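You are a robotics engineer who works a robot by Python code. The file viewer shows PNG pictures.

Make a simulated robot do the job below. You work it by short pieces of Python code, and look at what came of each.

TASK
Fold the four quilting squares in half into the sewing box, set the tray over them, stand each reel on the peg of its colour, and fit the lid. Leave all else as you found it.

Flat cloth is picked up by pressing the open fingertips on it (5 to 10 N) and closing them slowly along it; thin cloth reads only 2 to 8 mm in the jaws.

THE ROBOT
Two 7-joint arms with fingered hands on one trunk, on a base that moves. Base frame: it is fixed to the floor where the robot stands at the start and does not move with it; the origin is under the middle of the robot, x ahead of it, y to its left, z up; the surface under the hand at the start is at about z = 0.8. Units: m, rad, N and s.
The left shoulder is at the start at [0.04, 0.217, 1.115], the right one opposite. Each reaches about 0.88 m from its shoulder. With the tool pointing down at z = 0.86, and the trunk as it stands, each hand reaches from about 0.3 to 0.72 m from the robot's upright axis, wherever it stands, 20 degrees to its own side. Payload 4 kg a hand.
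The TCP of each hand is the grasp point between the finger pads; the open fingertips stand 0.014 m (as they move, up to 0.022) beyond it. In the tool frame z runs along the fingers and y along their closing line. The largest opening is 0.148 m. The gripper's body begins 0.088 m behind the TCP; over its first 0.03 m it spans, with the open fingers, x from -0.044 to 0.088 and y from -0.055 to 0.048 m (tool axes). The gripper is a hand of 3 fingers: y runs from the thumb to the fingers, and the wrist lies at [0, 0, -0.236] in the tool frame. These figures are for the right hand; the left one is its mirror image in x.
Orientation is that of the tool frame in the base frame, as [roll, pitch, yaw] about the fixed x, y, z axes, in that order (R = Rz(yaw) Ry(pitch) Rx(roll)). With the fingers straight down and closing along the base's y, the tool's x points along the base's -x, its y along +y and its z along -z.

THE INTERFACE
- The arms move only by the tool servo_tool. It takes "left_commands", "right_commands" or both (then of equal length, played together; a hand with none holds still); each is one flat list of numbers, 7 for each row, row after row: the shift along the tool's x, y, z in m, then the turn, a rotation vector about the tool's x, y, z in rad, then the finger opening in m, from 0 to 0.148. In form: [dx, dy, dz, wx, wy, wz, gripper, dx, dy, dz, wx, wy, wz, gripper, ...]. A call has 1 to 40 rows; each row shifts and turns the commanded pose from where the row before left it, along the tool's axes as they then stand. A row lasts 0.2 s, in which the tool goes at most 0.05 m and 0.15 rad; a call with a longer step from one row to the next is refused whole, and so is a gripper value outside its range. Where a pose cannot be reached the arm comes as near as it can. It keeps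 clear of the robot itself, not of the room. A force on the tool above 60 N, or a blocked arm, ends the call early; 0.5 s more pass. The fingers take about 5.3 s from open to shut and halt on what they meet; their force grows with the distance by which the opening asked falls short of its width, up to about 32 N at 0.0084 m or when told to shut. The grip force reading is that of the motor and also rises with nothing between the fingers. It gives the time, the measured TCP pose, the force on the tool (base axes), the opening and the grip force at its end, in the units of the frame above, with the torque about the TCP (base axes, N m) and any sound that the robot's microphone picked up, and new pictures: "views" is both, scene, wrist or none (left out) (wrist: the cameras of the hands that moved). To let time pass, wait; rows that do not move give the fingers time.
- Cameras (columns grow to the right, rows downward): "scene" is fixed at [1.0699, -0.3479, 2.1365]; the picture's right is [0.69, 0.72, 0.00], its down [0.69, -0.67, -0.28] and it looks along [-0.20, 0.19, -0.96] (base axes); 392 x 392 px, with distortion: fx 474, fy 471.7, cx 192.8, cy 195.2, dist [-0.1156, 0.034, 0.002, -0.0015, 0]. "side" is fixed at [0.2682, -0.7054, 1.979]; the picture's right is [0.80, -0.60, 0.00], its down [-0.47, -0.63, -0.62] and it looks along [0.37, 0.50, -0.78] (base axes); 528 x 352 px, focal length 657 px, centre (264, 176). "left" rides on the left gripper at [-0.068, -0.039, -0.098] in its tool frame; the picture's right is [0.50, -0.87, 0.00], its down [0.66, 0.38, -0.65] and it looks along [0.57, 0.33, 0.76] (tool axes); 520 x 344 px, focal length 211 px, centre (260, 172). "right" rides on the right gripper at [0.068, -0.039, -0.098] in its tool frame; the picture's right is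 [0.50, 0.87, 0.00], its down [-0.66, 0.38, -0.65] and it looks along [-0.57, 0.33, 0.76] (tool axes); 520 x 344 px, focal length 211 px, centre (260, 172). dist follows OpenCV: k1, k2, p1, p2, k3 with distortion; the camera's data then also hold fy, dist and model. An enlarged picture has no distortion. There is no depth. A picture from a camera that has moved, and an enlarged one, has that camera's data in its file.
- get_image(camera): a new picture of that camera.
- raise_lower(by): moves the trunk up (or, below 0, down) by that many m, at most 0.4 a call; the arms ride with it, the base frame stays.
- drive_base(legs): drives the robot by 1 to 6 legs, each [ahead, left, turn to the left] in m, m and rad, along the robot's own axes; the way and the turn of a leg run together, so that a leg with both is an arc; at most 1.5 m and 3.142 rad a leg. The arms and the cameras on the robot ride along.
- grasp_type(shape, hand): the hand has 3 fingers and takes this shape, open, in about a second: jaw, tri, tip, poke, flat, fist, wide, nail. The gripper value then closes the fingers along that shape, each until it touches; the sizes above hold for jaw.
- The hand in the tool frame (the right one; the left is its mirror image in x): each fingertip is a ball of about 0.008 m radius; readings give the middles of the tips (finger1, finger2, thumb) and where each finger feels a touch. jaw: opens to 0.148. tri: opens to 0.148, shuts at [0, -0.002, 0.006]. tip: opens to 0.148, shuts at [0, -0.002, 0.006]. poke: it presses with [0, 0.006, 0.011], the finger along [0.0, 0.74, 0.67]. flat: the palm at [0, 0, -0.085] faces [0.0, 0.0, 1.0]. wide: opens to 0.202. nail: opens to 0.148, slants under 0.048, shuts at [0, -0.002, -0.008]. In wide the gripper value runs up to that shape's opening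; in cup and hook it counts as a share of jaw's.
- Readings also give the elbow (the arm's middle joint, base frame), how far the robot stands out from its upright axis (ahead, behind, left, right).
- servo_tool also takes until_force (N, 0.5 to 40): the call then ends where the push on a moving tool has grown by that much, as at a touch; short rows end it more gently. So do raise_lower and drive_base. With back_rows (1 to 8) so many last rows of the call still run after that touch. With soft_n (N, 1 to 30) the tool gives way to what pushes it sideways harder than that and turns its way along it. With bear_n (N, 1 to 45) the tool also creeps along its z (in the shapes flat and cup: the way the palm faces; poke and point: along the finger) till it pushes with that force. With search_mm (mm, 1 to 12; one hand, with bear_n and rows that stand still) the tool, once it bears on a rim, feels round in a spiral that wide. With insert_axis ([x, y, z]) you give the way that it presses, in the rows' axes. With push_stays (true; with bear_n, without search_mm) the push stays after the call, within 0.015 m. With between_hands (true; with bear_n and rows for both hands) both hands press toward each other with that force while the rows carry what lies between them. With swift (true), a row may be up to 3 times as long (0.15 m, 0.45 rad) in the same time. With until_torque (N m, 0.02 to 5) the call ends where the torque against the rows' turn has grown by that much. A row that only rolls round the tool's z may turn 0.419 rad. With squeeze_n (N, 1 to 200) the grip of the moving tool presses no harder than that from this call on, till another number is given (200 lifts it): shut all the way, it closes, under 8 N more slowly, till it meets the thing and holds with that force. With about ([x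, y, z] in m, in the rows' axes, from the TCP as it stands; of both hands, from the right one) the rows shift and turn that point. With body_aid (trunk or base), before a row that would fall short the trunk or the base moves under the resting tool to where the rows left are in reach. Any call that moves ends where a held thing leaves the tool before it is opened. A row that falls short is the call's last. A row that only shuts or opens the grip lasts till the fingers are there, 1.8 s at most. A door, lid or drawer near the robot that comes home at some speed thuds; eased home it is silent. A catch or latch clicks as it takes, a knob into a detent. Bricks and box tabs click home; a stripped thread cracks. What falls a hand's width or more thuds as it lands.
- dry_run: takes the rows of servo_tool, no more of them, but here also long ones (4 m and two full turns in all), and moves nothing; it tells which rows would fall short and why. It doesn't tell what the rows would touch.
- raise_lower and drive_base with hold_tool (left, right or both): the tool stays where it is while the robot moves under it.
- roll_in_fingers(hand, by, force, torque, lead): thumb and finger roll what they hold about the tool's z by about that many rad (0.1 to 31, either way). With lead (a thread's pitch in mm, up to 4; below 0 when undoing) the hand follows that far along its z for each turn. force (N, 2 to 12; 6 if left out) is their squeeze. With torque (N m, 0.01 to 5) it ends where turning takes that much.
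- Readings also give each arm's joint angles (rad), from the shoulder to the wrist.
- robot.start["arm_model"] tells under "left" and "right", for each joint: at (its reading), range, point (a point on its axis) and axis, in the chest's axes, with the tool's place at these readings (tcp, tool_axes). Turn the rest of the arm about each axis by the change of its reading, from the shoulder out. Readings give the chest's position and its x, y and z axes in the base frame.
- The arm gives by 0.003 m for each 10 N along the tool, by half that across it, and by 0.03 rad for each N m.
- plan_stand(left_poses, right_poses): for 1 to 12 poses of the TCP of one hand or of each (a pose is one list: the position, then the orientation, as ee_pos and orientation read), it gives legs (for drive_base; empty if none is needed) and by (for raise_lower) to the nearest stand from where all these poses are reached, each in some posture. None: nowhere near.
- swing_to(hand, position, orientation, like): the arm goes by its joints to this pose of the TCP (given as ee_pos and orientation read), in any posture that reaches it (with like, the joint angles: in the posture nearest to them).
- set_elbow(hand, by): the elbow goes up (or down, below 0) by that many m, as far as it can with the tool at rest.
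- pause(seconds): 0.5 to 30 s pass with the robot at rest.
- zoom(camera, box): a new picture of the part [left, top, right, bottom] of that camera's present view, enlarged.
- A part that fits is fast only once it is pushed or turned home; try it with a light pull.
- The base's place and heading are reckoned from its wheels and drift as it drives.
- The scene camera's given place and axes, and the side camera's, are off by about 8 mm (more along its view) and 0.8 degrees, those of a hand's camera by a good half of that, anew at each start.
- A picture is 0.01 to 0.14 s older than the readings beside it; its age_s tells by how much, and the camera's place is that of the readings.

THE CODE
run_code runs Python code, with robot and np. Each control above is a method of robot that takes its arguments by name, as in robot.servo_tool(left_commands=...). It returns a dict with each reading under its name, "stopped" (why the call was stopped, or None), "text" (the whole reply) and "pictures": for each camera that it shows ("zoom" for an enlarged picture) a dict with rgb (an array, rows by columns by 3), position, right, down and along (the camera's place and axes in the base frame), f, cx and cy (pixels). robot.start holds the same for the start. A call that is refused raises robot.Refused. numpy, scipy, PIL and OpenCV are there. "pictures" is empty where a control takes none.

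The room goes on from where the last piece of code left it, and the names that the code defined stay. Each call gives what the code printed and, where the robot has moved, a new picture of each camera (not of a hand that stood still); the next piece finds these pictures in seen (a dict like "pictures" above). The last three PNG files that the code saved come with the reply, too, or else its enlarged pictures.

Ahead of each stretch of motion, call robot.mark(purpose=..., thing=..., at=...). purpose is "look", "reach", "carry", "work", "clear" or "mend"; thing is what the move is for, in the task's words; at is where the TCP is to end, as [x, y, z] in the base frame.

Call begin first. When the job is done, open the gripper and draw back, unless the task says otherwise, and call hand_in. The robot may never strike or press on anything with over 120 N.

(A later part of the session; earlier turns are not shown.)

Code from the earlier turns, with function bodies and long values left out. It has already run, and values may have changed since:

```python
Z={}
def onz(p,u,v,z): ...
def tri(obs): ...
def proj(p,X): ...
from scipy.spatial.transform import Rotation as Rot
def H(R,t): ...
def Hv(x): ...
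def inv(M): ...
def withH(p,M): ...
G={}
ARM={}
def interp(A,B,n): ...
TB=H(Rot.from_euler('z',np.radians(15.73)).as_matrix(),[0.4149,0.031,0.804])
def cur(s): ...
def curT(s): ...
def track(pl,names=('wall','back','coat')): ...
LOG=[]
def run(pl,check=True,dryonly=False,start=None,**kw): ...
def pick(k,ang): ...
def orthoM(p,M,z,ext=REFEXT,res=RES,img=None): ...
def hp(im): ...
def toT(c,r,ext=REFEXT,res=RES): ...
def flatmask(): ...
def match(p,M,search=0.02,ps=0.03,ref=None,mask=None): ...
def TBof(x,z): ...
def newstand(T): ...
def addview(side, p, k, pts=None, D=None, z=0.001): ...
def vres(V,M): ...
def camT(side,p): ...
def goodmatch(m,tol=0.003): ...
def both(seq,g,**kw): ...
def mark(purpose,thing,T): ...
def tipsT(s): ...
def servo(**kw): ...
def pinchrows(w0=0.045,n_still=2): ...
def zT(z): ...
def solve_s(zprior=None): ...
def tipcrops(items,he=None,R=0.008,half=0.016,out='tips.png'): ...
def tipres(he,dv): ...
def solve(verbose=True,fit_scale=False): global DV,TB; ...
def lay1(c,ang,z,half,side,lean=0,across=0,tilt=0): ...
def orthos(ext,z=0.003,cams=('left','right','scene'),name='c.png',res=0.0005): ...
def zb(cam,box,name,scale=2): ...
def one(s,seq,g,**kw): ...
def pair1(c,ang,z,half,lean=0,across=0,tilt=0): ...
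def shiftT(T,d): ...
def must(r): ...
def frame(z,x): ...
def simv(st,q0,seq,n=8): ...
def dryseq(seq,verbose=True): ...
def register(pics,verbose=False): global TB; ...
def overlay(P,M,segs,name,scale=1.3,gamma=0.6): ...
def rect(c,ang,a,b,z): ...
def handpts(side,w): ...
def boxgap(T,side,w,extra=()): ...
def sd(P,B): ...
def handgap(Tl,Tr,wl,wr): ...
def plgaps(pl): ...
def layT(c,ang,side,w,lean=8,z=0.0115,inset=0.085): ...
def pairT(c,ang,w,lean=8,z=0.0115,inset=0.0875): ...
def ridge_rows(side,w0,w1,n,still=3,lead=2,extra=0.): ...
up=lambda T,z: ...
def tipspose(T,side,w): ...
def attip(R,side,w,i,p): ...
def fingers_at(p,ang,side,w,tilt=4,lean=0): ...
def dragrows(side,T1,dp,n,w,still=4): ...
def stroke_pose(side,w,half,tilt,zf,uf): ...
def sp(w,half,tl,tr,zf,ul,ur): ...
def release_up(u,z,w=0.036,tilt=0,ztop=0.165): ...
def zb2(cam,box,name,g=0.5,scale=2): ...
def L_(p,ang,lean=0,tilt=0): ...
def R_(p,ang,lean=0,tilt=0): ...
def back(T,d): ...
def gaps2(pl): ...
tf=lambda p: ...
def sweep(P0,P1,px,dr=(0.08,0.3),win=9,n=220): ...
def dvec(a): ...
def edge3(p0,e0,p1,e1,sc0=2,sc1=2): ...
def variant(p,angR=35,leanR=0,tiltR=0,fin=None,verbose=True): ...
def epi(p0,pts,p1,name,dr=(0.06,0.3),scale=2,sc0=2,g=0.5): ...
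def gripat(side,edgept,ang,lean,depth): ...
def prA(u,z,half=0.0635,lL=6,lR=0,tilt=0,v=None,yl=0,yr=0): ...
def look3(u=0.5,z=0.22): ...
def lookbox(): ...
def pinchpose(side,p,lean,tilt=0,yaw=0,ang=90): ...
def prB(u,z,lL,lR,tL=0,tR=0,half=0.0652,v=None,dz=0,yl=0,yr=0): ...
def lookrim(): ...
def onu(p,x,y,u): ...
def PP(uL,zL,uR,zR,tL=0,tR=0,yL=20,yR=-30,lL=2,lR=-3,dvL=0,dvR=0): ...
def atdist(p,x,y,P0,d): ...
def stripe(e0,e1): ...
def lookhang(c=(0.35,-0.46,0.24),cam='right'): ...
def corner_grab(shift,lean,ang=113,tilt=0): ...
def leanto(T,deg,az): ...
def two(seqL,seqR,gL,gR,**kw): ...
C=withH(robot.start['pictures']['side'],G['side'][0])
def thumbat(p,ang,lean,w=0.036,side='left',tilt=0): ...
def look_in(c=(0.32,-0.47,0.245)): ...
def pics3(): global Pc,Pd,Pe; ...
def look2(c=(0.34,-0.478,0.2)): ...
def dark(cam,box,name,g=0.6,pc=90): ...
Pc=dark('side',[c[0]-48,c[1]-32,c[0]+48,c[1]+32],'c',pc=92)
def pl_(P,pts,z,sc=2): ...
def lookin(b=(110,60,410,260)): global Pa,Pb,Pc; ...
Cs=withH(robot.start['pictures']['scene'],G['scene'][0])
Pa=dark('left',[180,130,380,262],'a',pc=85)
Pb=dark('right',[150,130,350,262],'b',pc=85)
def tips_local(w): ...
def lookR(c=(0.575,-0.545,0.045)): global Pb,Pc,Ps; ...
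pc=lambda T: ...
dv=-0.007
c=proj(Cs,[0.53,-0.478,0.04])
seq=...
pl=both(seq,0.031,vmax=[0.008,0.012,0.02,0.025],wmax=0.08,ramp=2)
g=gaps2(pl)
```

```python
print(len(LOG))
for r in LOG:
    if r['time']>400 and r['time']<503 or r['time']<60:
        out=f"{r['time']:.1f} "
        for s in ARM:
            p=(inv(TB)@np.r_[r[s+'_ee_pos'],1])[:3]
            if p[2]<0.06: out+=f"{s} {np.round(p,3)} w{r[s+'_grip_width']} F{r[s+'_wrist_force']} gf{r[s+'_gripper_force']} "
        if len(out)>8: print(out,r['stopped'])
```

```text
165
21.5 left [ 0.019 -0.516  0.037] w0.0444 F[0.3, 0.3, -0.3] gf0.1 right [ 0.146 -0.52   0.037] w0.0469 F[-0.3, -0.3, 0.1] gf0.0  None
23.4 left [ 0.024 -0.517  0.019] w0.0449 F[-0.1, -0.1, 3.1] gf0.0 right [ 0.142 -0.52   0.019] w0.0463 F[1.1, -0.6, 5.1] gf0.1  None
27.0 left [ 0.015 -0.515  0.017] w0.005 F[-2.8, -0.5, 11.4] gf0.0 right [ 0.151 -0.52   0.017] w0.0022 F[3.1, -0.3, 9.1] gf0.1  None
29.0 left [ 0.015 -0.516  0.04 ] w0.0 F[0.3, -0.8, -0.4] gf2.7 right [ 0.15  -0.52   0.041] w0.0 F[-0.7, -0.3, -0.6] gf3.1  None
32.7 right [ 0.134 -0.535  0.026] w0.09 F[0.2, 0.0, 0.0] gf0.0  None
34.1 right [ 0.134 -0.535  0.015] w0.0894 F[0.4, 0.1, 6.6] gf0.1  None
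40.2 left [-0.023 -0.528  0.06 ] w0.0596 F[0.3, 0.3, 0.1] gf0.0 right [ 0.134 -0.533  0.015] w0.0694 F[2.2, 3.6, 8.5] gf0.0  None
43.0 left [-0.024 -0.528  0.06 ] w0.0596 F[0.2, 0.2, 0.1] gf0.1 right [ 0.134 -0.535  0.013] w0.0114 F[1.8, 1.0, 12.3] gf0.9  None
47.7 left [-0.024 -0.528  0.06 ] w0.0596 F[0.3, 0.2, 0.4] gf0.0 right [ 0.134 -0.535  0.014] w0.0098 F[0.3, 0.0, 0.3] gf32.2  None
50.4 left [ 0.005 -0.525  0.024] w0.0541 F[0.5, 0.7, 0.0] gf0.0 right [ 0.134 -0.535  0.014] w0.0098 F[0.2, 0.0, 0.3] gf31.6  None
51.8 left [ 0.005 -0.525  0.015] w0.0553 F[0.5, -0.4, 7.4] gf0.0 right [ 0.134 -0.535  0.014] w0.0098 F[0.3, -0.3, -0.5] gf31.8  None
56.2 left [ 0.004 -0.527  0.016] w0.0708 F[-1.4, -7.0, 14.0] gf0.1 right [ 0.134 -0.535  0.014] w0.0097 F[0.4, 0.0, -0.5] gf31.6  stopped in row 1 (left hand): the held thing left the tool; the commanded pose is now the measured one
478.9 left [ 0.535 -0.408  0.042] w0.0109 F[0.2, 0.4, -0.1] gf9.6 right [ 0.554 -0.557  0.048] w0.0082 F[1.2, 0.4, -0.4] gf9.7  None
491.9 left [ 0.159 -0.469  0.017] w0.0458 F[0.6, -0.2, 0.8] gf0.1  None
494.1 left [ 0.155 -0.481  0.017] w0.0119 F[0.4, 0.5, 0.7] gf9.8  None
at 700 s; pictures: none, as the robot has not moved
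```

```python
for r in LOG:
    if 56<r['time']<400:
        out=f"{r['time']:.0f} "
        for s in ARM:
            p=(inv(TB)@np.r_[r[s+'_ee_pos'],1])[:3]
            if p[2]<0.045:
                R=(inv(TB)[:3,:3]@Rot.from_euler('xyz',r[s+'_orientation']).as_matrix()) if s+'_orientation' in r else None
                out+=f"{s[0]} {np.round(p,3)} "+(f"z{np.round(R[:2,2],2)} yaz{np.degrees(np.arctan2(R[1,1],R[0,1])):.0f} " if R is not None else '')+f"w{r[s+'_grip_width']} F{r[s+'_wrist_force']} g{r[s+'_gripper_force']} "
        if len(out)>8: print(out,(r['stopped'] or '')[:30])
```

```text
56 l [ 0.004 -0.527  0.016] z[-0. -0.] yaz-122 w0.0708 F[-1.4, -7.0, 14.0] g0.1 r [ 0.134 -0.535  0.014] z[-0.  0.] yaz-91 w0.0097 F[0.4, 0.0, -0.5] g31.6  stopped in row 1 (left hand): 
62 l [ 0.005 -0.526  0.044] z[-0.  0.] yaz-122 w0.0 F[0.2, 0.7, -0.8] g8.5 r [ 0.134 -0.535  0.014] z[-0.  0.] yaz-91 w0.0097 F[-0.1, 0.0, 0.5] g32.3  
73 r [ 0.181 -0.524  0.028] z[-0.  0.] yaz-91 w0.0097 F[0.5, 0.2, -0.1] g32.2  
76 r [ 0.181 -0.523  0.028] z[-0.  0.] yaz-91 w0.0301 F[0.5, 0.3, 0.2] g0.1  
81 l [ 0.012 -0.306  0.024] z[ 0. -0.] yaz-91 w0.0444 F[-0.2, -0.3, 0.2] g0.1 r [ 0.145 -0.308  0.024] z[0. 0.] yaz-91 w0.0436 F[0.1, -0.1, 0.4] g0.0  
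82 l [ 0.012 -0.306  0.015] z[0. 0.] yaz-91 w0.0454 F[-0.3, 0.6, 7.5] g0.0 r [ 0.144 -0.309  0.015] z[-0.  0.] yaz-91 w0.045 F[-0.1, 0.0, 6.6] g0.1  
85 l [ 0.012 -0.305  0.014] z[-0. -0.] yaz-91 w0.0107 F[0.2, 0.7, 0.6] g32.2 r [ 0.145 -0.308  0.015] z[-0.  0.] yaz-91 w0.0 F[0.9, -0.2, 4.5] g0.0  stopped in row 1 (right hand):
89 l [ 0.011 -0.306  0.014] z[-0. -0.] yaz-91 w0.0107 F[0.5, 1.0, 1.2] g32.1 r [ 0.141 -0.305  0.023] z[ 0. -0.] yaz-121 w0.0496 F[0.2, -0.4, 0.1] g0.0  
91 l [ 0.012 -0.306  0.014] z[-0.  0.] yaz-91 w0.0106 F[0.1, 1.3, 1.0] g32.4 r [ 0.142 -0.304  0.015] z[ 0. -0.] yaz-121 w0.0499 F[1.1, 0.2, 8.9] g0.0  
94 l [ 0.012 -0.306  0.014] z[-0.  0.] yaz-91 w0.0106 F[0.2, 1.4, 1.1] g31.7 r [ 0.142 -0.304  0.011] z[ 0. -0.] yaz-121 w0.0113 F[1.6, -0.4, 7.7] g31.9  
95 r [ 0.143 -0.306  0.042] z[-0.01  0.  ] yaz-121 w0.0001 F[-0.1, -0.1, -0.4] g0.1  stopped in row 5 (right hand):
102 l [ 0.01  -0.308  0.04 ] z[ 0.12 -0.  ] yaz-91 w0.0098 F[0.3, -0.1, 0.3] g32.1 r [ 0.13  -0.318  0.026] z[-0. -0.] yaz-91 w0.0466 F[0.4, 0.0, 0.4] g0.1  
104 l [ 0.011 -0.308  0.04 ] z[ 0.12 -0.  ] yaz-91 w0.0098 F[0.4, 0.4, 0.4] g32.2 r [ 0.13  -0.318  0.015] z[-0. -0.] yaz-91 w0.0472 F[0.8, -1.3, 8.5] g0.0  
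109 l [ 0.01  -0.308  0.04 ] z[ 0.12 -0.  ] yaz-91 w0.0098 F[0.5, 0.8, 0.0] g31.9 r [ 0.13  -0.317  0.015] z[-0.  0.] yaz-91 w0.0022 F[-0.6, 1.5, 8.3] g0.0  stopped in row 1 (right hand):
114 l [ 0.01  -0.308  0.04 ] z[ 0.12 -0.  ] yaz-91 w0.0098 F[0.4, -0.1, 0.0] g31.7 r [ 0.171 -0.313  0.026] z[ 0.09 -0.01] yaz-61 w0.0572 F[0.2, -0.5, 0.1] g0.1  
120 l [ 0.01  -0.308  0.04 ] z[ 0.12 -0.  ] yaz-91 w0.0005 F[0.6, -0.1, -0.2] g0.1 r [ 0.171 -0.314  0.022] z[ 0.09 -0.01] yaz-62 w0.0574 F[0.8, 0.6, 0.0] g0.0  stopped in row 3 (left hand): 
121 l [ 0.023 -0.309  0.032] z[ 0.12 -0.  ] yaz-91 w0.0 F[-0.1, 0.7, 0.3] g32.1 r [ 0.171 -0.314  0.022] z[ 0.09 -0.01] yaz-61 w0.0574 F[0.5, 0.5, 0.3] g0.1  
124 l [ 0.023 -0.309  0.032] z[ 0.12 -0.  ] yaz-91 w0.0 F[0.0, 0.5, 0.6] g31.8 r [ 0.172 -0.314  0.017] z[ 0.09 -0.01] yaz-61 w0.0 F[-0.1, -0.7, 1.6] g6.4  
130 l [ 0.008 -0.326  0.017] z[-0. -0.] yaz-91 w0.052 F[0.1, 0.7, 0.0] g0.0  
133 l [ 0.008 -0.321  0.017] z[ 0. -0.] yaz-91 w0.0 F[-0.3, 0.1, 0.8] g32.4  
225 l [ 0.302 -0.404  0.025] z[0.   0.14] yaz149 w0.0835 F[0.3, 0.2, 0.3] g0.0 r [ 0.295 -0.628  0.024] z[-0.   -0.14] yaz-152 w0.0842 F[0.6, 0.5, 1.4] g0.0  
227 l [ 0.302 -0.404  0.017] z[0.01 0.14] yaz149 w0.0954 F[-0.2, 1.8, 3.9] g0.0 r [ 0.294 -0.627  0.018] z[-0.   -0.14] yaz-152 w0.0871 F[-0.1, -0.3, 3.0] g0.0  stopped in row 11 (right hand)
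229 l [ 0.303 -0.403  0.018] z[0.   0.14] yaz148 w0.0689 F[2.4, 2.3, 5.1] g0.0 r [ 0.29  -0.617  0.026] z[-0.   -0.14] yaz-153 w0.083 F[0.3, -0.8, -0.1] g0.0  
230 l [ 0.302 -0.404  0.017] z[0.01 0.14] yaz149 w0.0588 F[0.2, 1.4, 3.0] g0.0 r [ 0.29  -0.617  0.026] z[-0.   -0.14] yaz-153 w0.0832 F[0.3, -0.4, -0.1] g0.1  stopped in row 3 (left hand): 
234 l [ 0.302 -0.403  0.018] z[0.   0.14] yaz149 w0.0629 F[1.5, 1.8, 1.6] g0.0 r [ 0.294 -0.602  0.018] z[-0.   -0.14] yaz-152 w0.0439 F[-1.5, -0.1, 3.4] g0.0  stopped in row 16 (right hand)
236 r [ 0.294 -0.617  0.021] z[-0.   -0.14] yaz-152 w0.082 F[-0.3, 0.6, 1.1] g0.0  
240 r [ 0.294 -0.612  0.016] z[-0.   -0.14] yaz-152 w0.0313 F[0.0, 0.8, 3.6] g0.1  
242 r [ 0.289 -0.577  0.019] z[-0.03 -0.  ] yaz-176 w0.0674 F[0.0, 0.0, 0.5] g0.0  
246 r [ 0.289 -0.577  0.015] z[-0.03 -0.  ] yaz-176 w0.0084 F[-0.4, 0.5, 0.9] g1.5  
247 r [ 0.29  -0.577  0.017] z[0.05 0.  ] yaz-176 w0.0696 F[0.4, -0.9, -0.3] g0.0  
248 r [ 0.284 -0.568  0.018] z[0.07 0.05] yaz-176 w0.0698 F[0.7, -0.8, 1.9] g0.1  
250 r [ 0.257 -0.571  0.019] z[0.07 0.05] yaz-176 w0.0695 F[1.3, 0.3, 1.7] g0.0  
252 r [ 0.289 -0.571  0.016] z[-0.03 -0.  ] yaz-179 w0.0716 F[-1.0, 0.0, 2.7] g0.0  
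253 r [ 0.289 -0.571  0.015] z[-0.03 -0.  ] yaz-179 w0.061 F[-1.0, 0.2, 1.7] g0.1  stopped in row 3 (right hand):
255 r [ 0.273 -0.571  0.016] z[-0.03 -0.  ] yaz-179 w0.0625 F[0.6, 0.3, -0.3] g0.1  
257 l [ 0.275 -0.454  0.017] z[0.07 0.  ] yaz-176 w0.0433 F[0.0, 0.6, -0.1] g0.1 r [ 0.286 -0.578  0.017] z[0.07 0.  ] yaz-176 w0.0416 F[0.6, 0.4, 0.8] g0.0  
260 l [ 0.304 -0.453  0.017] z[0.12 0.01] yaz-176 w0.0425 F[-0.7, 0.0, 0.6] g0.1 r [ 0.315 -0.577  0.017] z[0.09 0.01] yaz-176 w0.0421 F[-1.8, -0.7, 3.2] g0.0  
262 l [ 0.313 -0.44   0.015] z[-0.03 -0.  ] yaz-177 w0.07 F[0.0, 0.0, 0.8] g0.0 r [ 0.324 -0.587  0.016] z[-0.02  0.01] yaz-177 w0.0704 F[-0.5, 0.8, 1.2] g0.1  
263 l [ 0.299 -0.441  0.022] z[0.12 0.01] yaz-177 w0.0631 F[-0.2, 0.1, -0.2] g0.0 r [ 0.317 -0.586  0.021] z[0.04 0.01] yaz-177 w0.0637 F[0.2, -0.3, -0.1] g0.0  stopped in row 3 (right hand):
267 l [ 0.301 -0.451  0.017] z[0.04 0.  ] yaz-177 w0.0458 F[-0.2, 0.3, -0.1] g0.1 r [ 0.316 -0.578  0.017] z[ 0.03 -0.  ] yaz-177 w0.0466 F[-0.5, -0.5, -0.1] g0.1  
271 l [ 0.298 -0.451  0.016] z[-0.01 -0.  ] yaz-177 w0.0136 F[1.2, 0.4, 0.4] g32.2 r [ 0.314 -0.577  0.015] z[-0.01  0.  ] yaz-177 w0.0142 F[0.2, 0.1, 0.2] g31.4  
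287 l [ 0.535 -0.414  0.043] z[ 0.   -0.06] yaz180 w0.0136 F[-0.1, 0.0, 0.1] g32.0 r [ 0.535 -0.539  0.044] z[0.01 0.05] yaz179 w0.0142 F[-0.6, -0.5, 0.8] g32.2  
302 l [ 0.532 -0.535  0.034] z[ 0.09 -0.  ] yaz-180 w0.0088 F[0.3, 0.5, 0.4] g9.9
at 700 s; pictures: none, as the robot has not moved
```

```python
cb=np.array([0.197,-0.399]); pf=np.r_[cb+0.066*dvec(44)[:2],0.024]; w0=0.085
T1=fingers_at(pf,134,'left',w0,tilt=4); print(np.round(tipspose(T1,'left',w0),4))
WR=back(R_((0.385,-0.50,0.225),122,66),0.12)
sL=[L_((0.42,-0.365,0.21),118,2),up(T1,0.10),T1]
sR=[R_((0.49,-0.57,0.235),90,20),R_((0.455,-0.585,0.262),108,45),WR]
pl=two(sL,sR,[0.031,0.055,0.08,w0],[0.031,0.034,0.036,0.036],vmax=[0.035,0.035,0.03,0.015],wmax=0.12); g=gaps2(pl); print(track(pl))
mark('reach','blue quilting square',T1)
r=run(pl)
def lookL(c=(0.28,-0.32,0.0)):
    global Pa,Pc
    zb2('left',[60,20,460,285],'a',scale=2,g=0.7); Pa=withH(Z['a'],camT('left',Z['a']))
    c2=proj(C,c); zb2('side',[c2[0]-75,c2[1]-50,c2[0]+75,c2[1]+50],'c',scale=2); Pc=withH(Z['c'],G['side'][0])
    c2=proj(Cs,c); zb2('scene',[c2[0]-55,c2[1]-55,c2[0]+55,c2[1]+55],'s',scale=2)
lookL()
```

```text
[[ 0.2141 -0.3217  0.024 ]
 [ 0.2749 -0.3846  0.024 ]
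 [ 0.2988 -0.3007  0.0293]]
arm gap 0.038 hand gap 0.0578 box {'left': (0.0642, '+v'), 'right': (0.074, '-v')} room {'left': {'coat': 0.18, 'back': 0.078, 'wall': 0.283}, 'right': {'coat': 0.133, 'back': 0.166, 'wall': 0.536}} rows 16
{'left': (array([ 1.36,  1.12, -1.44,  1.9 , -2.29,  1.8 ,  0.16]), array([-0.025, -0.391,  0.278]), {'wall': 0.283, 'back': 0.078, 'coat': 0.18}), 'right': (array([ 1.38,  0.65, -1.1 ,  2.37,  1.5 , -1.01, -0.8 ]), array([ 0.752, -0.948,  0.268]), {'wall': 0.536, 'back': 0.166, 'coat': 0.133})}
16 rows
t 703.3 stopped: None | robot [0.8848, -0.801, 1.099]
  left pos [ 0.7718 -0.2276  0.8318] F [0.3, 0.7, 1.2] T [-0.13, 0.06, 0.0] w 0.0844 gf 0.0 q [1.339, 1.127, -1.414, 1.918, -2.304, 1.815, 0.164] elb [0.508, -0.361, 1.078]
  right pos [ 1.017  -0.4244  1.0744] F [-2.7, 1.1, 0.3] T [-0.13, -0.18, -0.1] w 0.0362 gf 0.0 q [1.388, 0.656, -1.105, 2.384, 1.489, -1.009, -0.782] elb [1.412, -0.685, 1.073]
  >> left joints allow a turn about the tool's z of: [3.316, -3.316]
  >> right joints allow a turn about the tool's z of: [3.665, -4.538]
  >> stops so far: 1
at 703 s; pictures: scene, right, left, side, a.png, c.png, s.png
```

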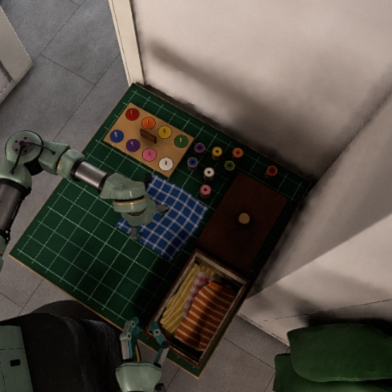

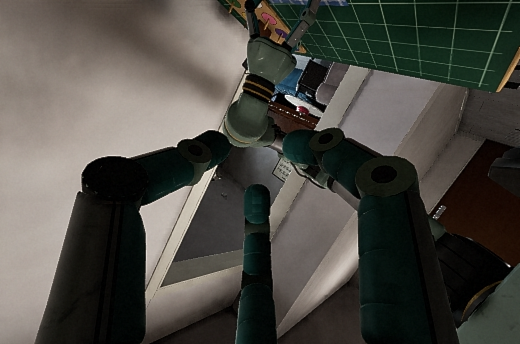

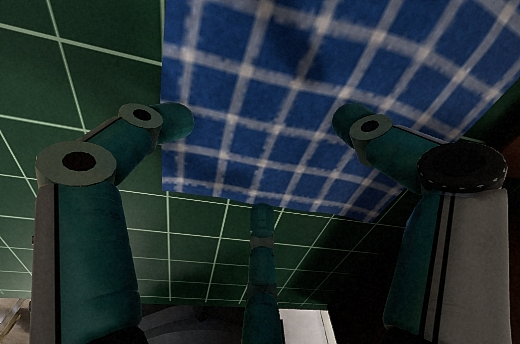

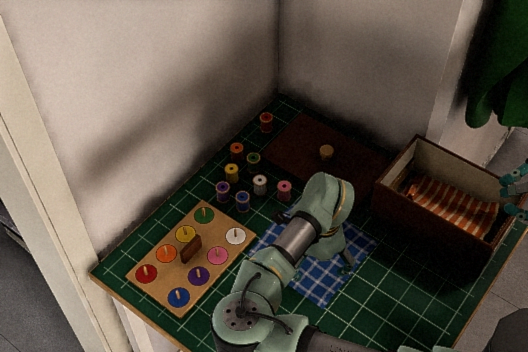

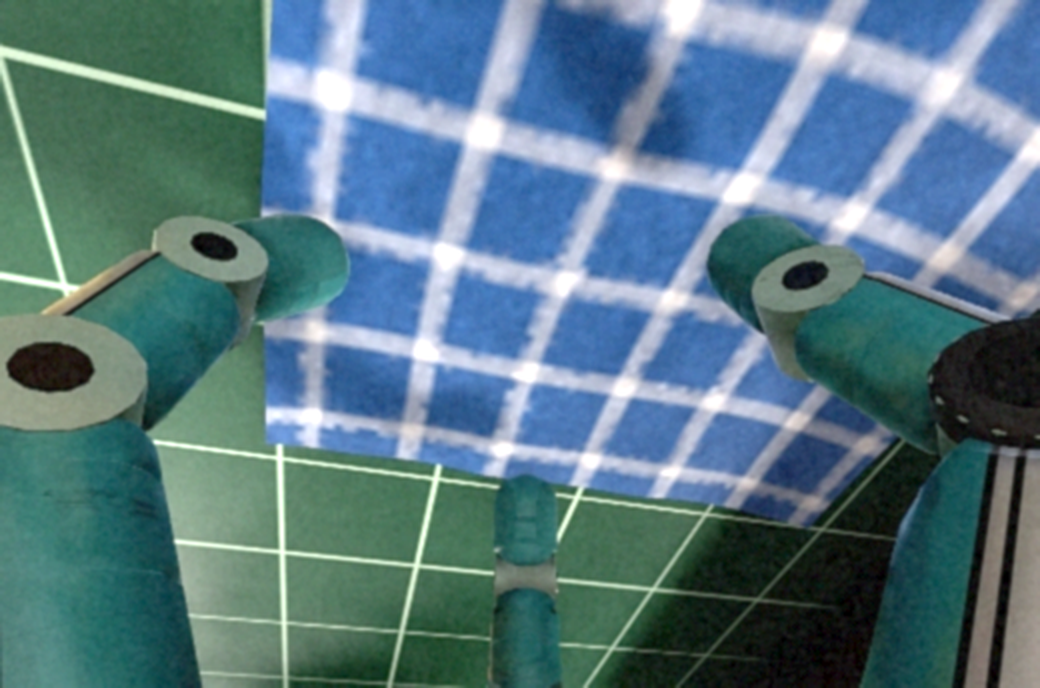

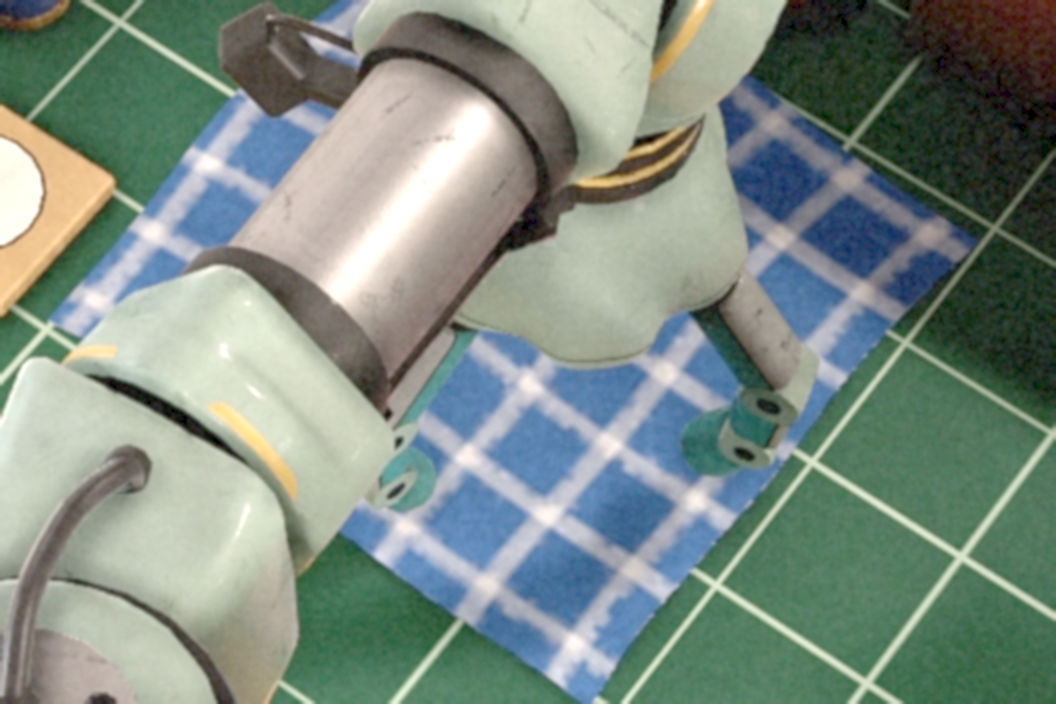

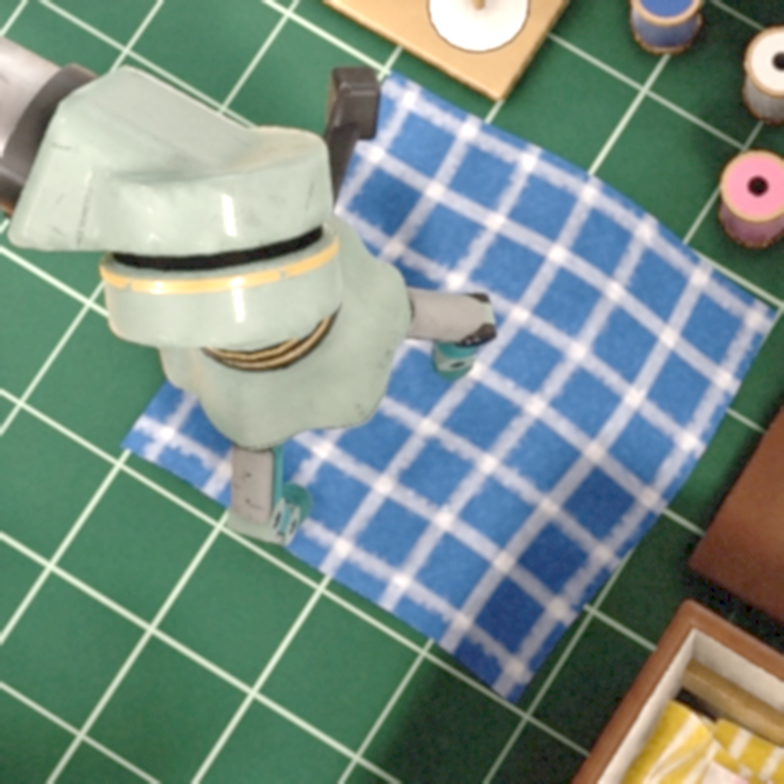

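```python
orthos((0.18,0.42,-0.42,-0.18),z=0.002,cams=('left','scene'),res=0.0004)
print(tipsT('left'))
```

```text
[[ 0.2123 -0.3217  0.0237]
 [ 0.2733 -0.3836  0.0231]
 [ 0.297  -0.3013  0.0287]]
at 703 s; pictures: c.png
```

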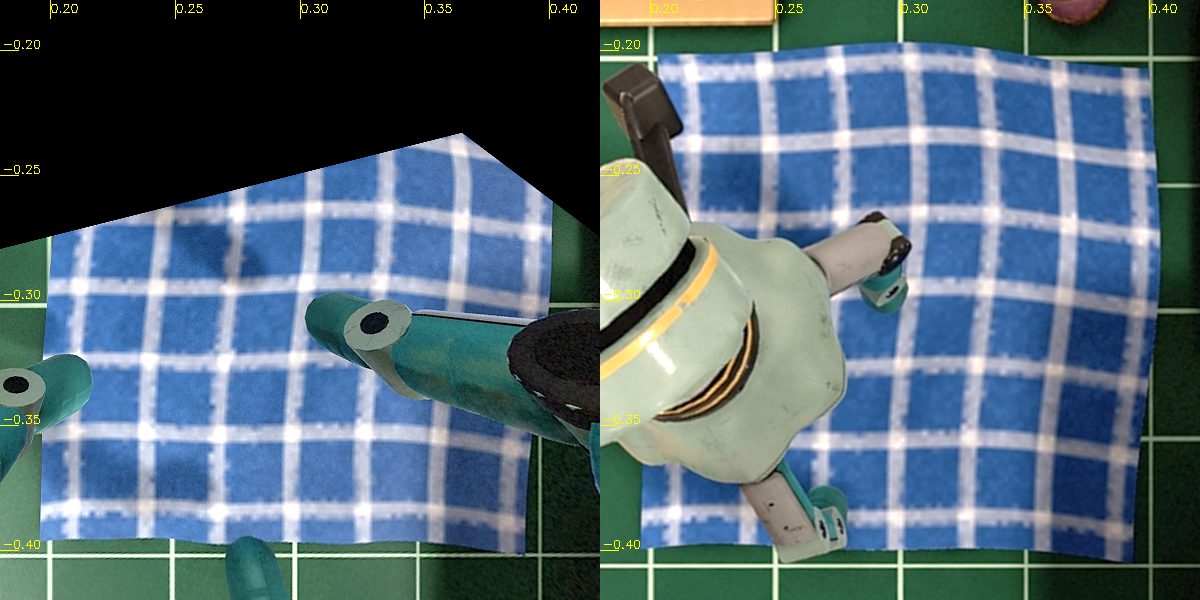

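```python
Tl=curT('left'); s=Tl[:3,:3].T@np.r_[0.002*dvec(44)[:2],-0.018]/6
r=servo(left_commands=[float(x) for x in [*s,0,0,0,w0]*6],until_force=3); print(tipsT('left'), r.get('left_touch'))
mark('work','blue quilting square',H(Tl[:3,:3],curT('left')[:3,3]+0.035*dvec(44)))
s=curT('left')[:3,:3].T@(0.035*dvec(44))/8
r=servo(left_commands=[float(x) for x in [0,0,0,0,0,0,w0]+[*s,0,0,0,w0]*8],bear_n=4); print(tipsT('left'))
lookL()
```

```text
t 705.2 stopped: stopped in row 6 (left hand): the force on the tool changed by as much as was asked; the commanded pose now lies on the row's line, as far along as the tool got | robot [0.8848, -0.801, 1.099]
  left pos [ 0.7723 -0.2269  0.8174] F [0.0, 0.8, 1.5] T [-0.15, 0.03, 0.02] w 0.0847 gf 0.0 q [1.306, 1.121, -1.415, 1.906, -2.313, 1.78, 0.176] elb [0.509, -0.361, 1.071]
  >> left joints allow a turn about the tool's z of: [3.316, -3.142]
  >> stops so far: 1
  >> stopped in row 6 (left hand): the force on the tool changed by as much as was asked; the commanded pose now lies on the row's line, as far along as the tool got
[[ 0.213  -0.3211  0.0093]
 [ 0.2739 -0.3831  0.0087]
 [ 0.2977 -0.3008  0.0143]] None
t 707.4 stopped: None | robot [0.8848, -0.801, 1.099]
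  left pos [ 0.7895 -0.1969  0.817 ] F [-1.1, -1.5, 3.9] T [-0.26, -0.12, -0.07] w 0.0851 gf 0.1 q [1.326, 1.042, -1.421, 1.761, -2.3, 1.782, 0.106] elb [0.535, -0.346, 1.069]
  >> left joints allow a turn about the tool's z of: [3.316, -3.316]
  >> stops so far: 1
[[ 0.2378 -0.2969  0.0087]
 [ 0.2999 -0.3603  0.0092]
 [ 0.3225 -0.2767  0.0139]]
at 707 s; pictures: scene, left, side, a.png, c.png, s.png
```

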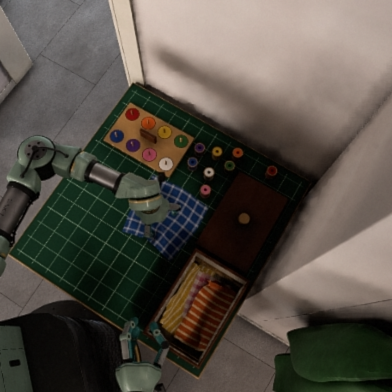

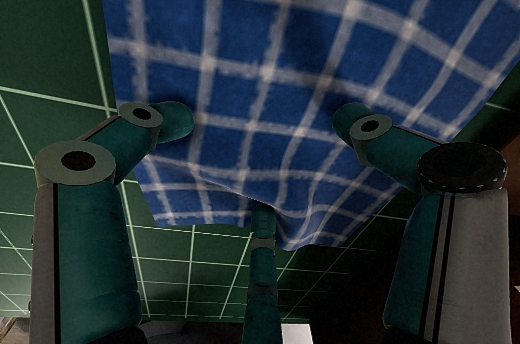

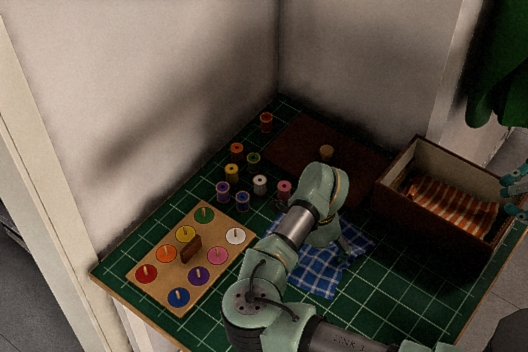

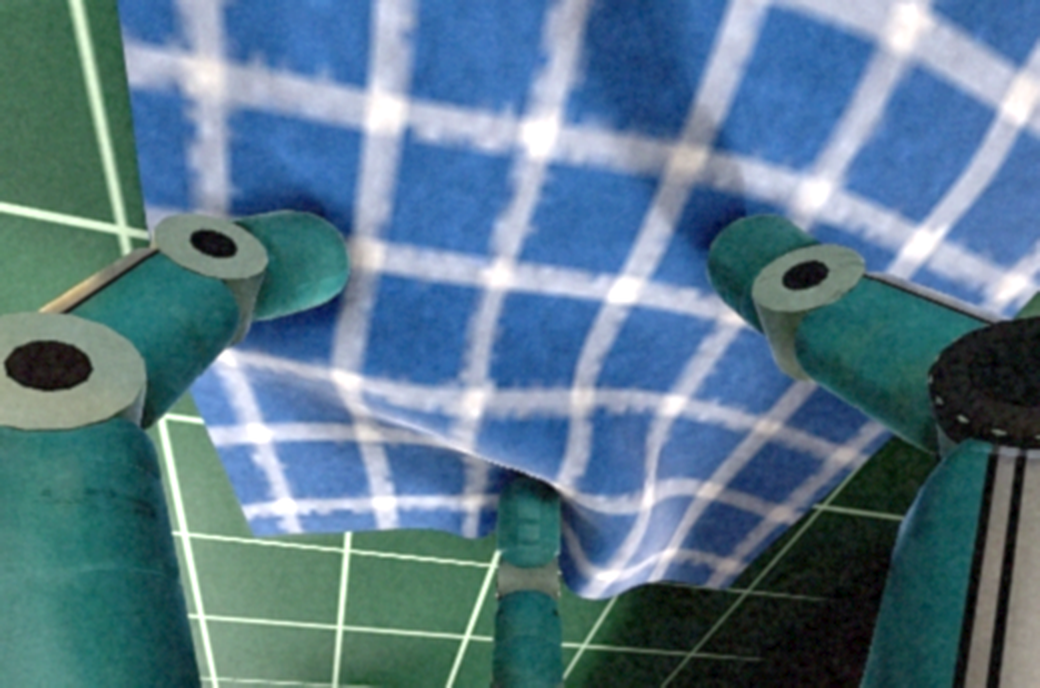

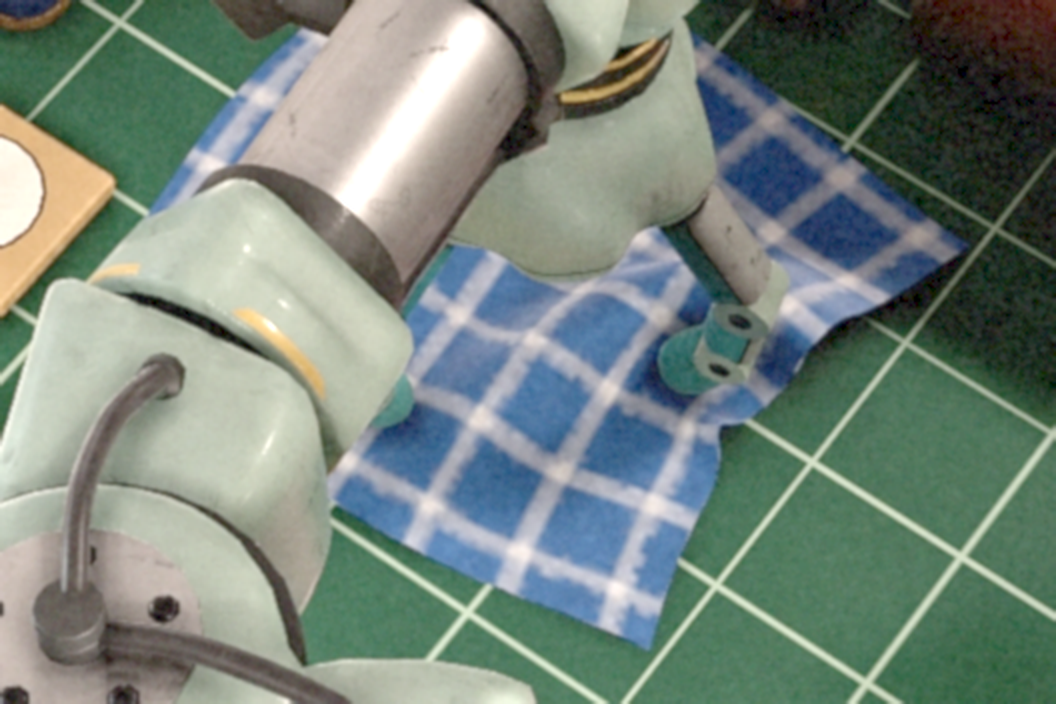

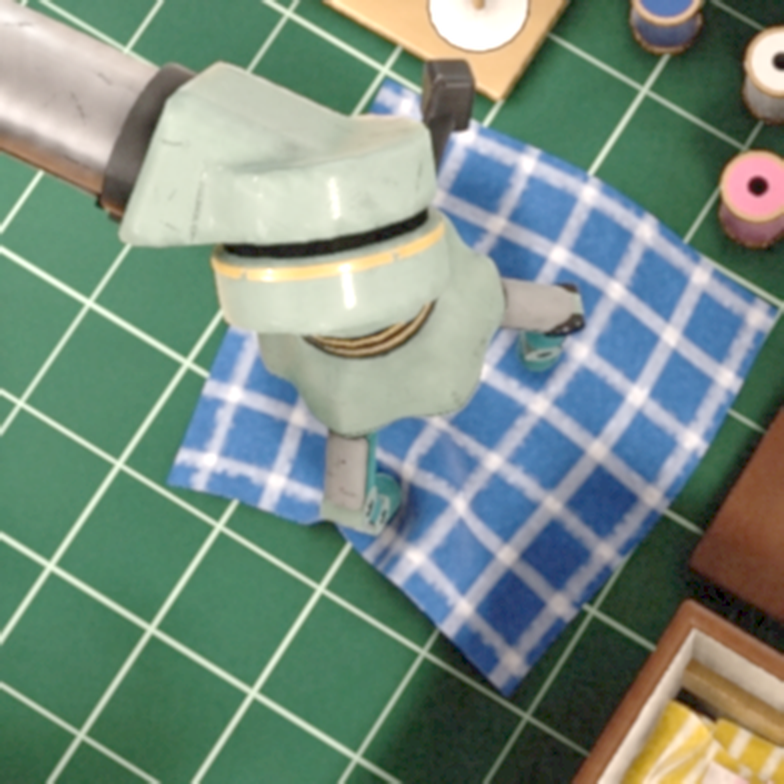

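```python
Ps=withH(Z['s'],G['scene'][0])
def cross_z(P0,pts,P1):
    # for each pixel in P0 print the projections into P1 at several heights
    for x,y in pts:
        print((x,y),[(z,np.round(onz(P0,x/2,y/2,z)[:2],3).tolist(),np.round(np.array(proj(P1,onz(P0,x/2,y/2,z)))*2).astype(int).tolist()) for z in (0.002,0.012,0.022)])
cross_z(Pa,[(475,405),(585,402),(675,405),(570,490),(650,497),(705,487),(600,585),(345,380),(465,455)],Pc)
zb2('left',[200,140,360,246],'b',scale=2,g=0.8)
```

```text
(475, 405) [(0.002, [0.279, -0.332], [560, 373]), (0.012, [0.277, -0.324], [536, 344]), (0.022, [0.276, -0.316], [512, 315])]
(585, 402) [(0.002, [0.307, -0.325], [595, 296]), (0.012, [0.303, -0.318], [568, 274]), (0.022, [0.299, -0.31], [541, 251])]
(675, 405) [(0.002, [0.331, -0.321], [630, 234]), (0.012, [0.325, -0.314], [601, 217]), (0.022, [0.319, -0.307], [571, 200])]
(570, 490) [(0.002, [0.313, -0.359], [703, 341]), (0.012, [0.309, -0.349], [667, 315]), (0.022, [0.304, -0.338], [630, 289])]
(650, 497) [(0.002, [0.339, -0.358], [746, 279]), (0.012, [0.332, -0.347], [706, 259]), (0.022, [0.325, -0.337], [666, 238])]
(705, 487) [(0.002, [0.354, -0.35], [753, 232]), (0.012, [0.346, -0.34], [713, 215]), (0.022, [0.337, -0.33], [672, 199])]
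(600, 585) [(0.002, [0.339, -0.406], [887, 365]), (0.012, [0.332, -0.391], [835, 336]), (0.022, [0.326, -0.377], [782, 308])]
(345, 380) [(0.002, [0.246, -0.331], [491, 450]), (0.012, [0.247, -0.323], [473, 414]), (0.022, [0.249, -0.315], [454, 377])]
(465, 455) [(0.002, [0.28, -0.351], [614, 405]), (0.012, [0.278, -0.341], [585, 373]), (0.022, [0.276, -0.331], [556, 341])]
at 707 s; pictures: b.png
```

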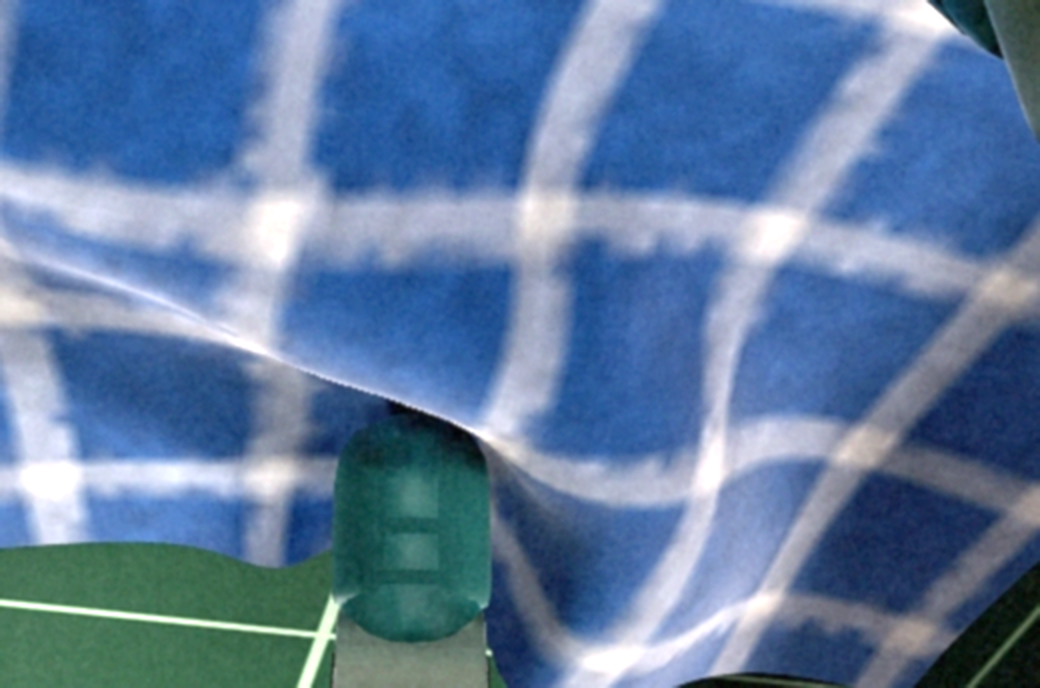

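```python
def plane_R(ang,dz_others,w,side='left',i=1):
    R=lay1((0,0),ang,0,0,side,0)[:3,:3]; tp=tipspose(H(R,[0,0,0]),side,w); c=tp.mean(0); d=tp[i]-c; d[2]=0; L=np.linalg.norm(d)*1.5; d/=np.linalg.norm(d)
    ax=np.cross([0,0,1.],d); return Rot.from_rotvec(ax*dz_others/L).as_matrix()@R
Rn=plane_R(134,0.0026,w0)
Tc=curT('left'); off=tipsT('left')[1]-tipspose(Tc,'left',w0)[1]; print(off)
TA=attip(Rn,'left',w0,1,np.array([0.307,-0.347,0.0090])-off); print(np.round(tipspose(TA,'left',w0)+off,4))
pl={'left':(list(interp(cur('left'),TB@TA,5)),[w0]*5)}
r=run(pl); print(tipsT('left')); lookL()
```

```text
[ 0.0008 -0.0001  0.0003]
[[ 0.2463 -0.2841  0.0116]
 [ 0.307  -0.347   0.009 ]
 [ 0.3311 -0.263   0.0116]]
5 rows
t 709.0 stopped: None | robot [0.8848, -0.801, 1.099]
  left pos [ 0.7935 -0.1813  0.8167] F [0.5, -0.9, 2.2] T [-0.12, 0.03, 0.0] w 0.0848 gf 0.0 q [1.368, 0.977, -1.461, 1.646, -2.302, 1.841, 0.033] elb [0.556, -0.335, 1.073]
  >> left joints allow a turn about the tool's z of: [3.142, -3.316]
  >> stops so far: 1
[[ 0.2455 -0.2833  0.0108]
 [ 0.3067 -0.3452  0.0085]
 [ 0.3302 -0.2627  0.0109]]
at 709 s; pictures: scene, left, side, a.png, c.png, s.png
```

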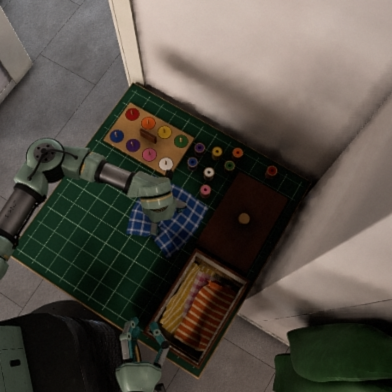

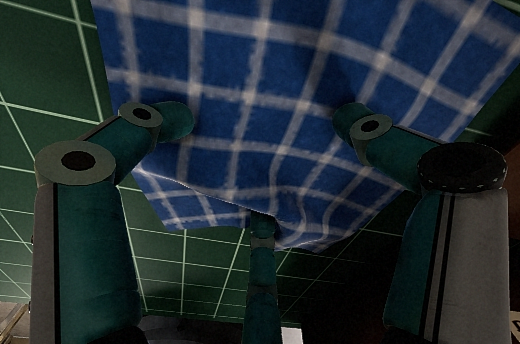

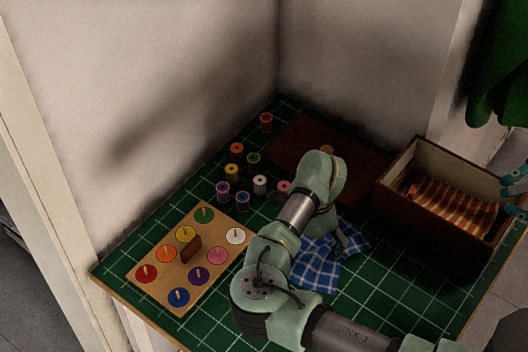

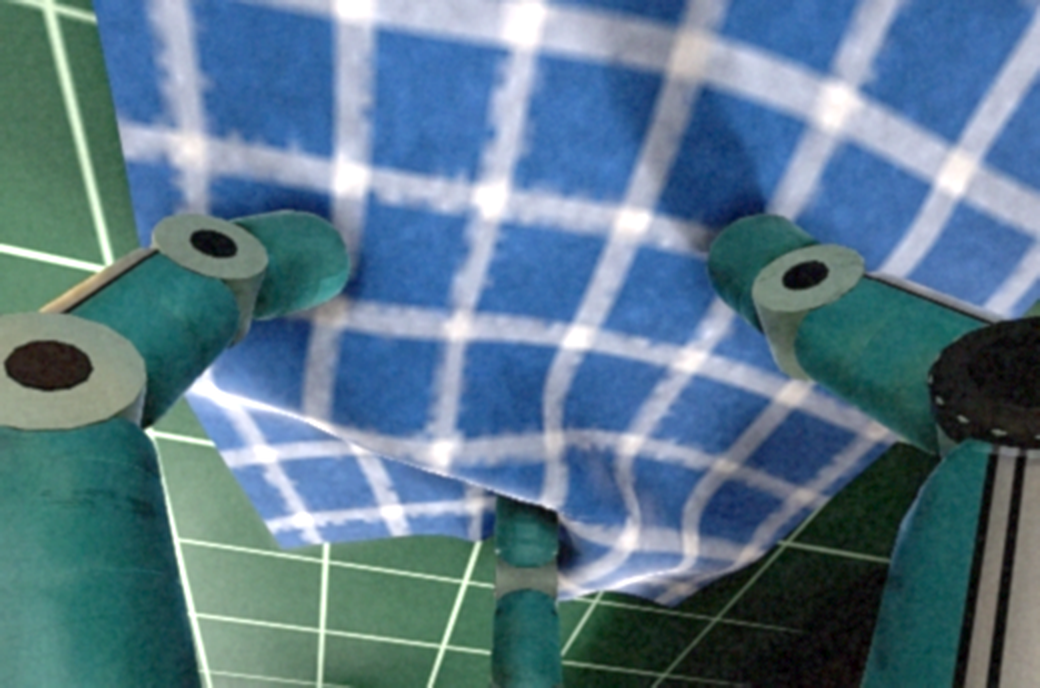

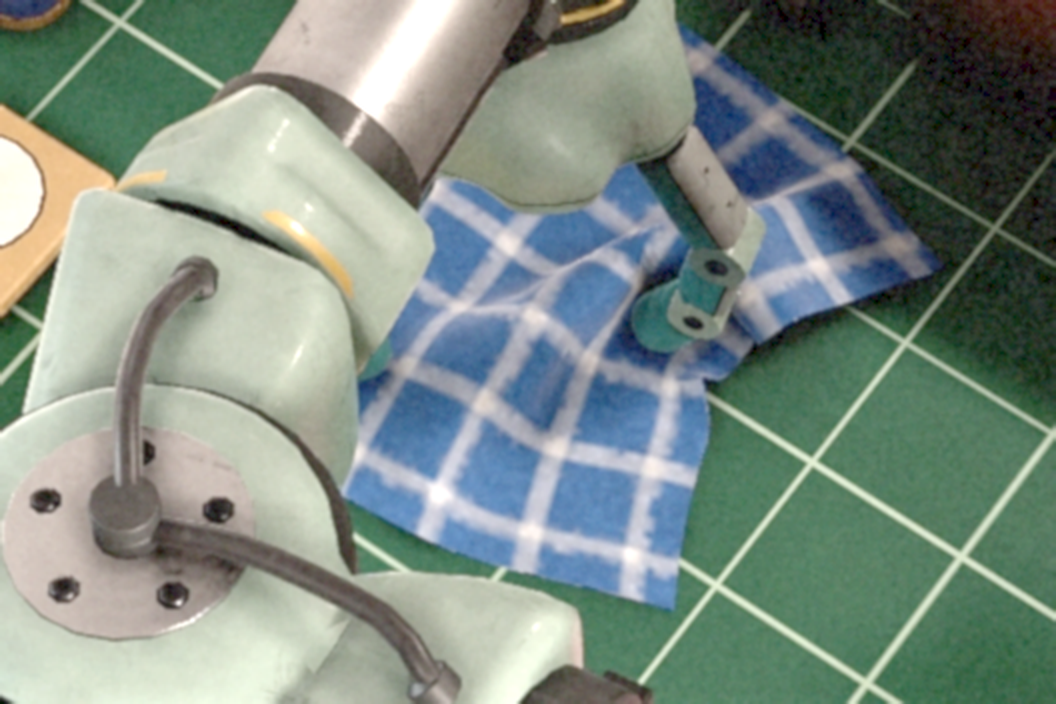

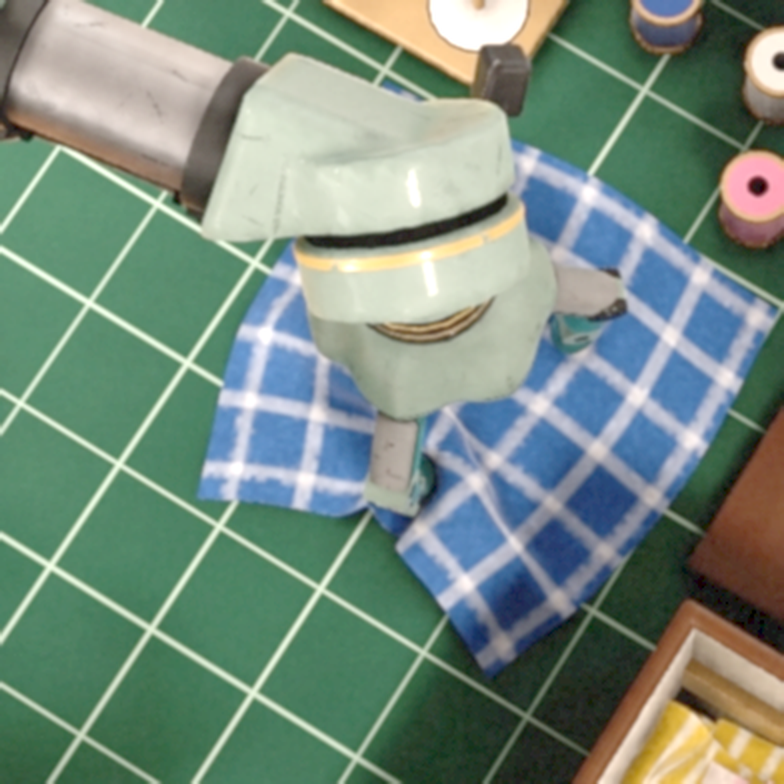

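```python
n=13; rows=[]; ws=np.linspace(w0,0.0125,n+1)[1:]; Rl=curT('left')[:3,:3]
st=np.array([0.866,0.5,0])*0.0275/n+Rl.T@np.array([0,0,0.0016/n])
for w in ws: rows+=[*st,0,0,0,w]
rows+=[0,0,0,0,0,0,0.0]*2
mark('reach','blue quilting square',H(Rl,curT('left')[:3,3]+Rl@st*n))
r=servo(left_commands=[float(x) for x in rows],squeeze_n=12); print(tipsT('left')); lookL()
```

```text
t 712.8 stopped: None | robot [0.8848, -0.801, 1.099]
  left pos [ 0.8069 -0.2047  0.8165] F [0.1, 1.5, 0.8] T [-0.21, 0.04, 0.01] w 0.0113 gf 11.6 q [1.358, 0.976, -1.456, 1.745, -2.323, 1.857, 0.126] elb [0.557, -0.335, 1.07]
  >> left joints allow a turn about the tool's z of: [3.316, -3.142]
  >> stops so far: 1
[[ 0.2927 -0.3208  0.0128]
 [ 0.3033 -0.3321  0.0124]
 [ 0.3072 -0.3175  0.0121]]
at 713 s; pictures: scene, left, side, a.png, c.png, s.png
```

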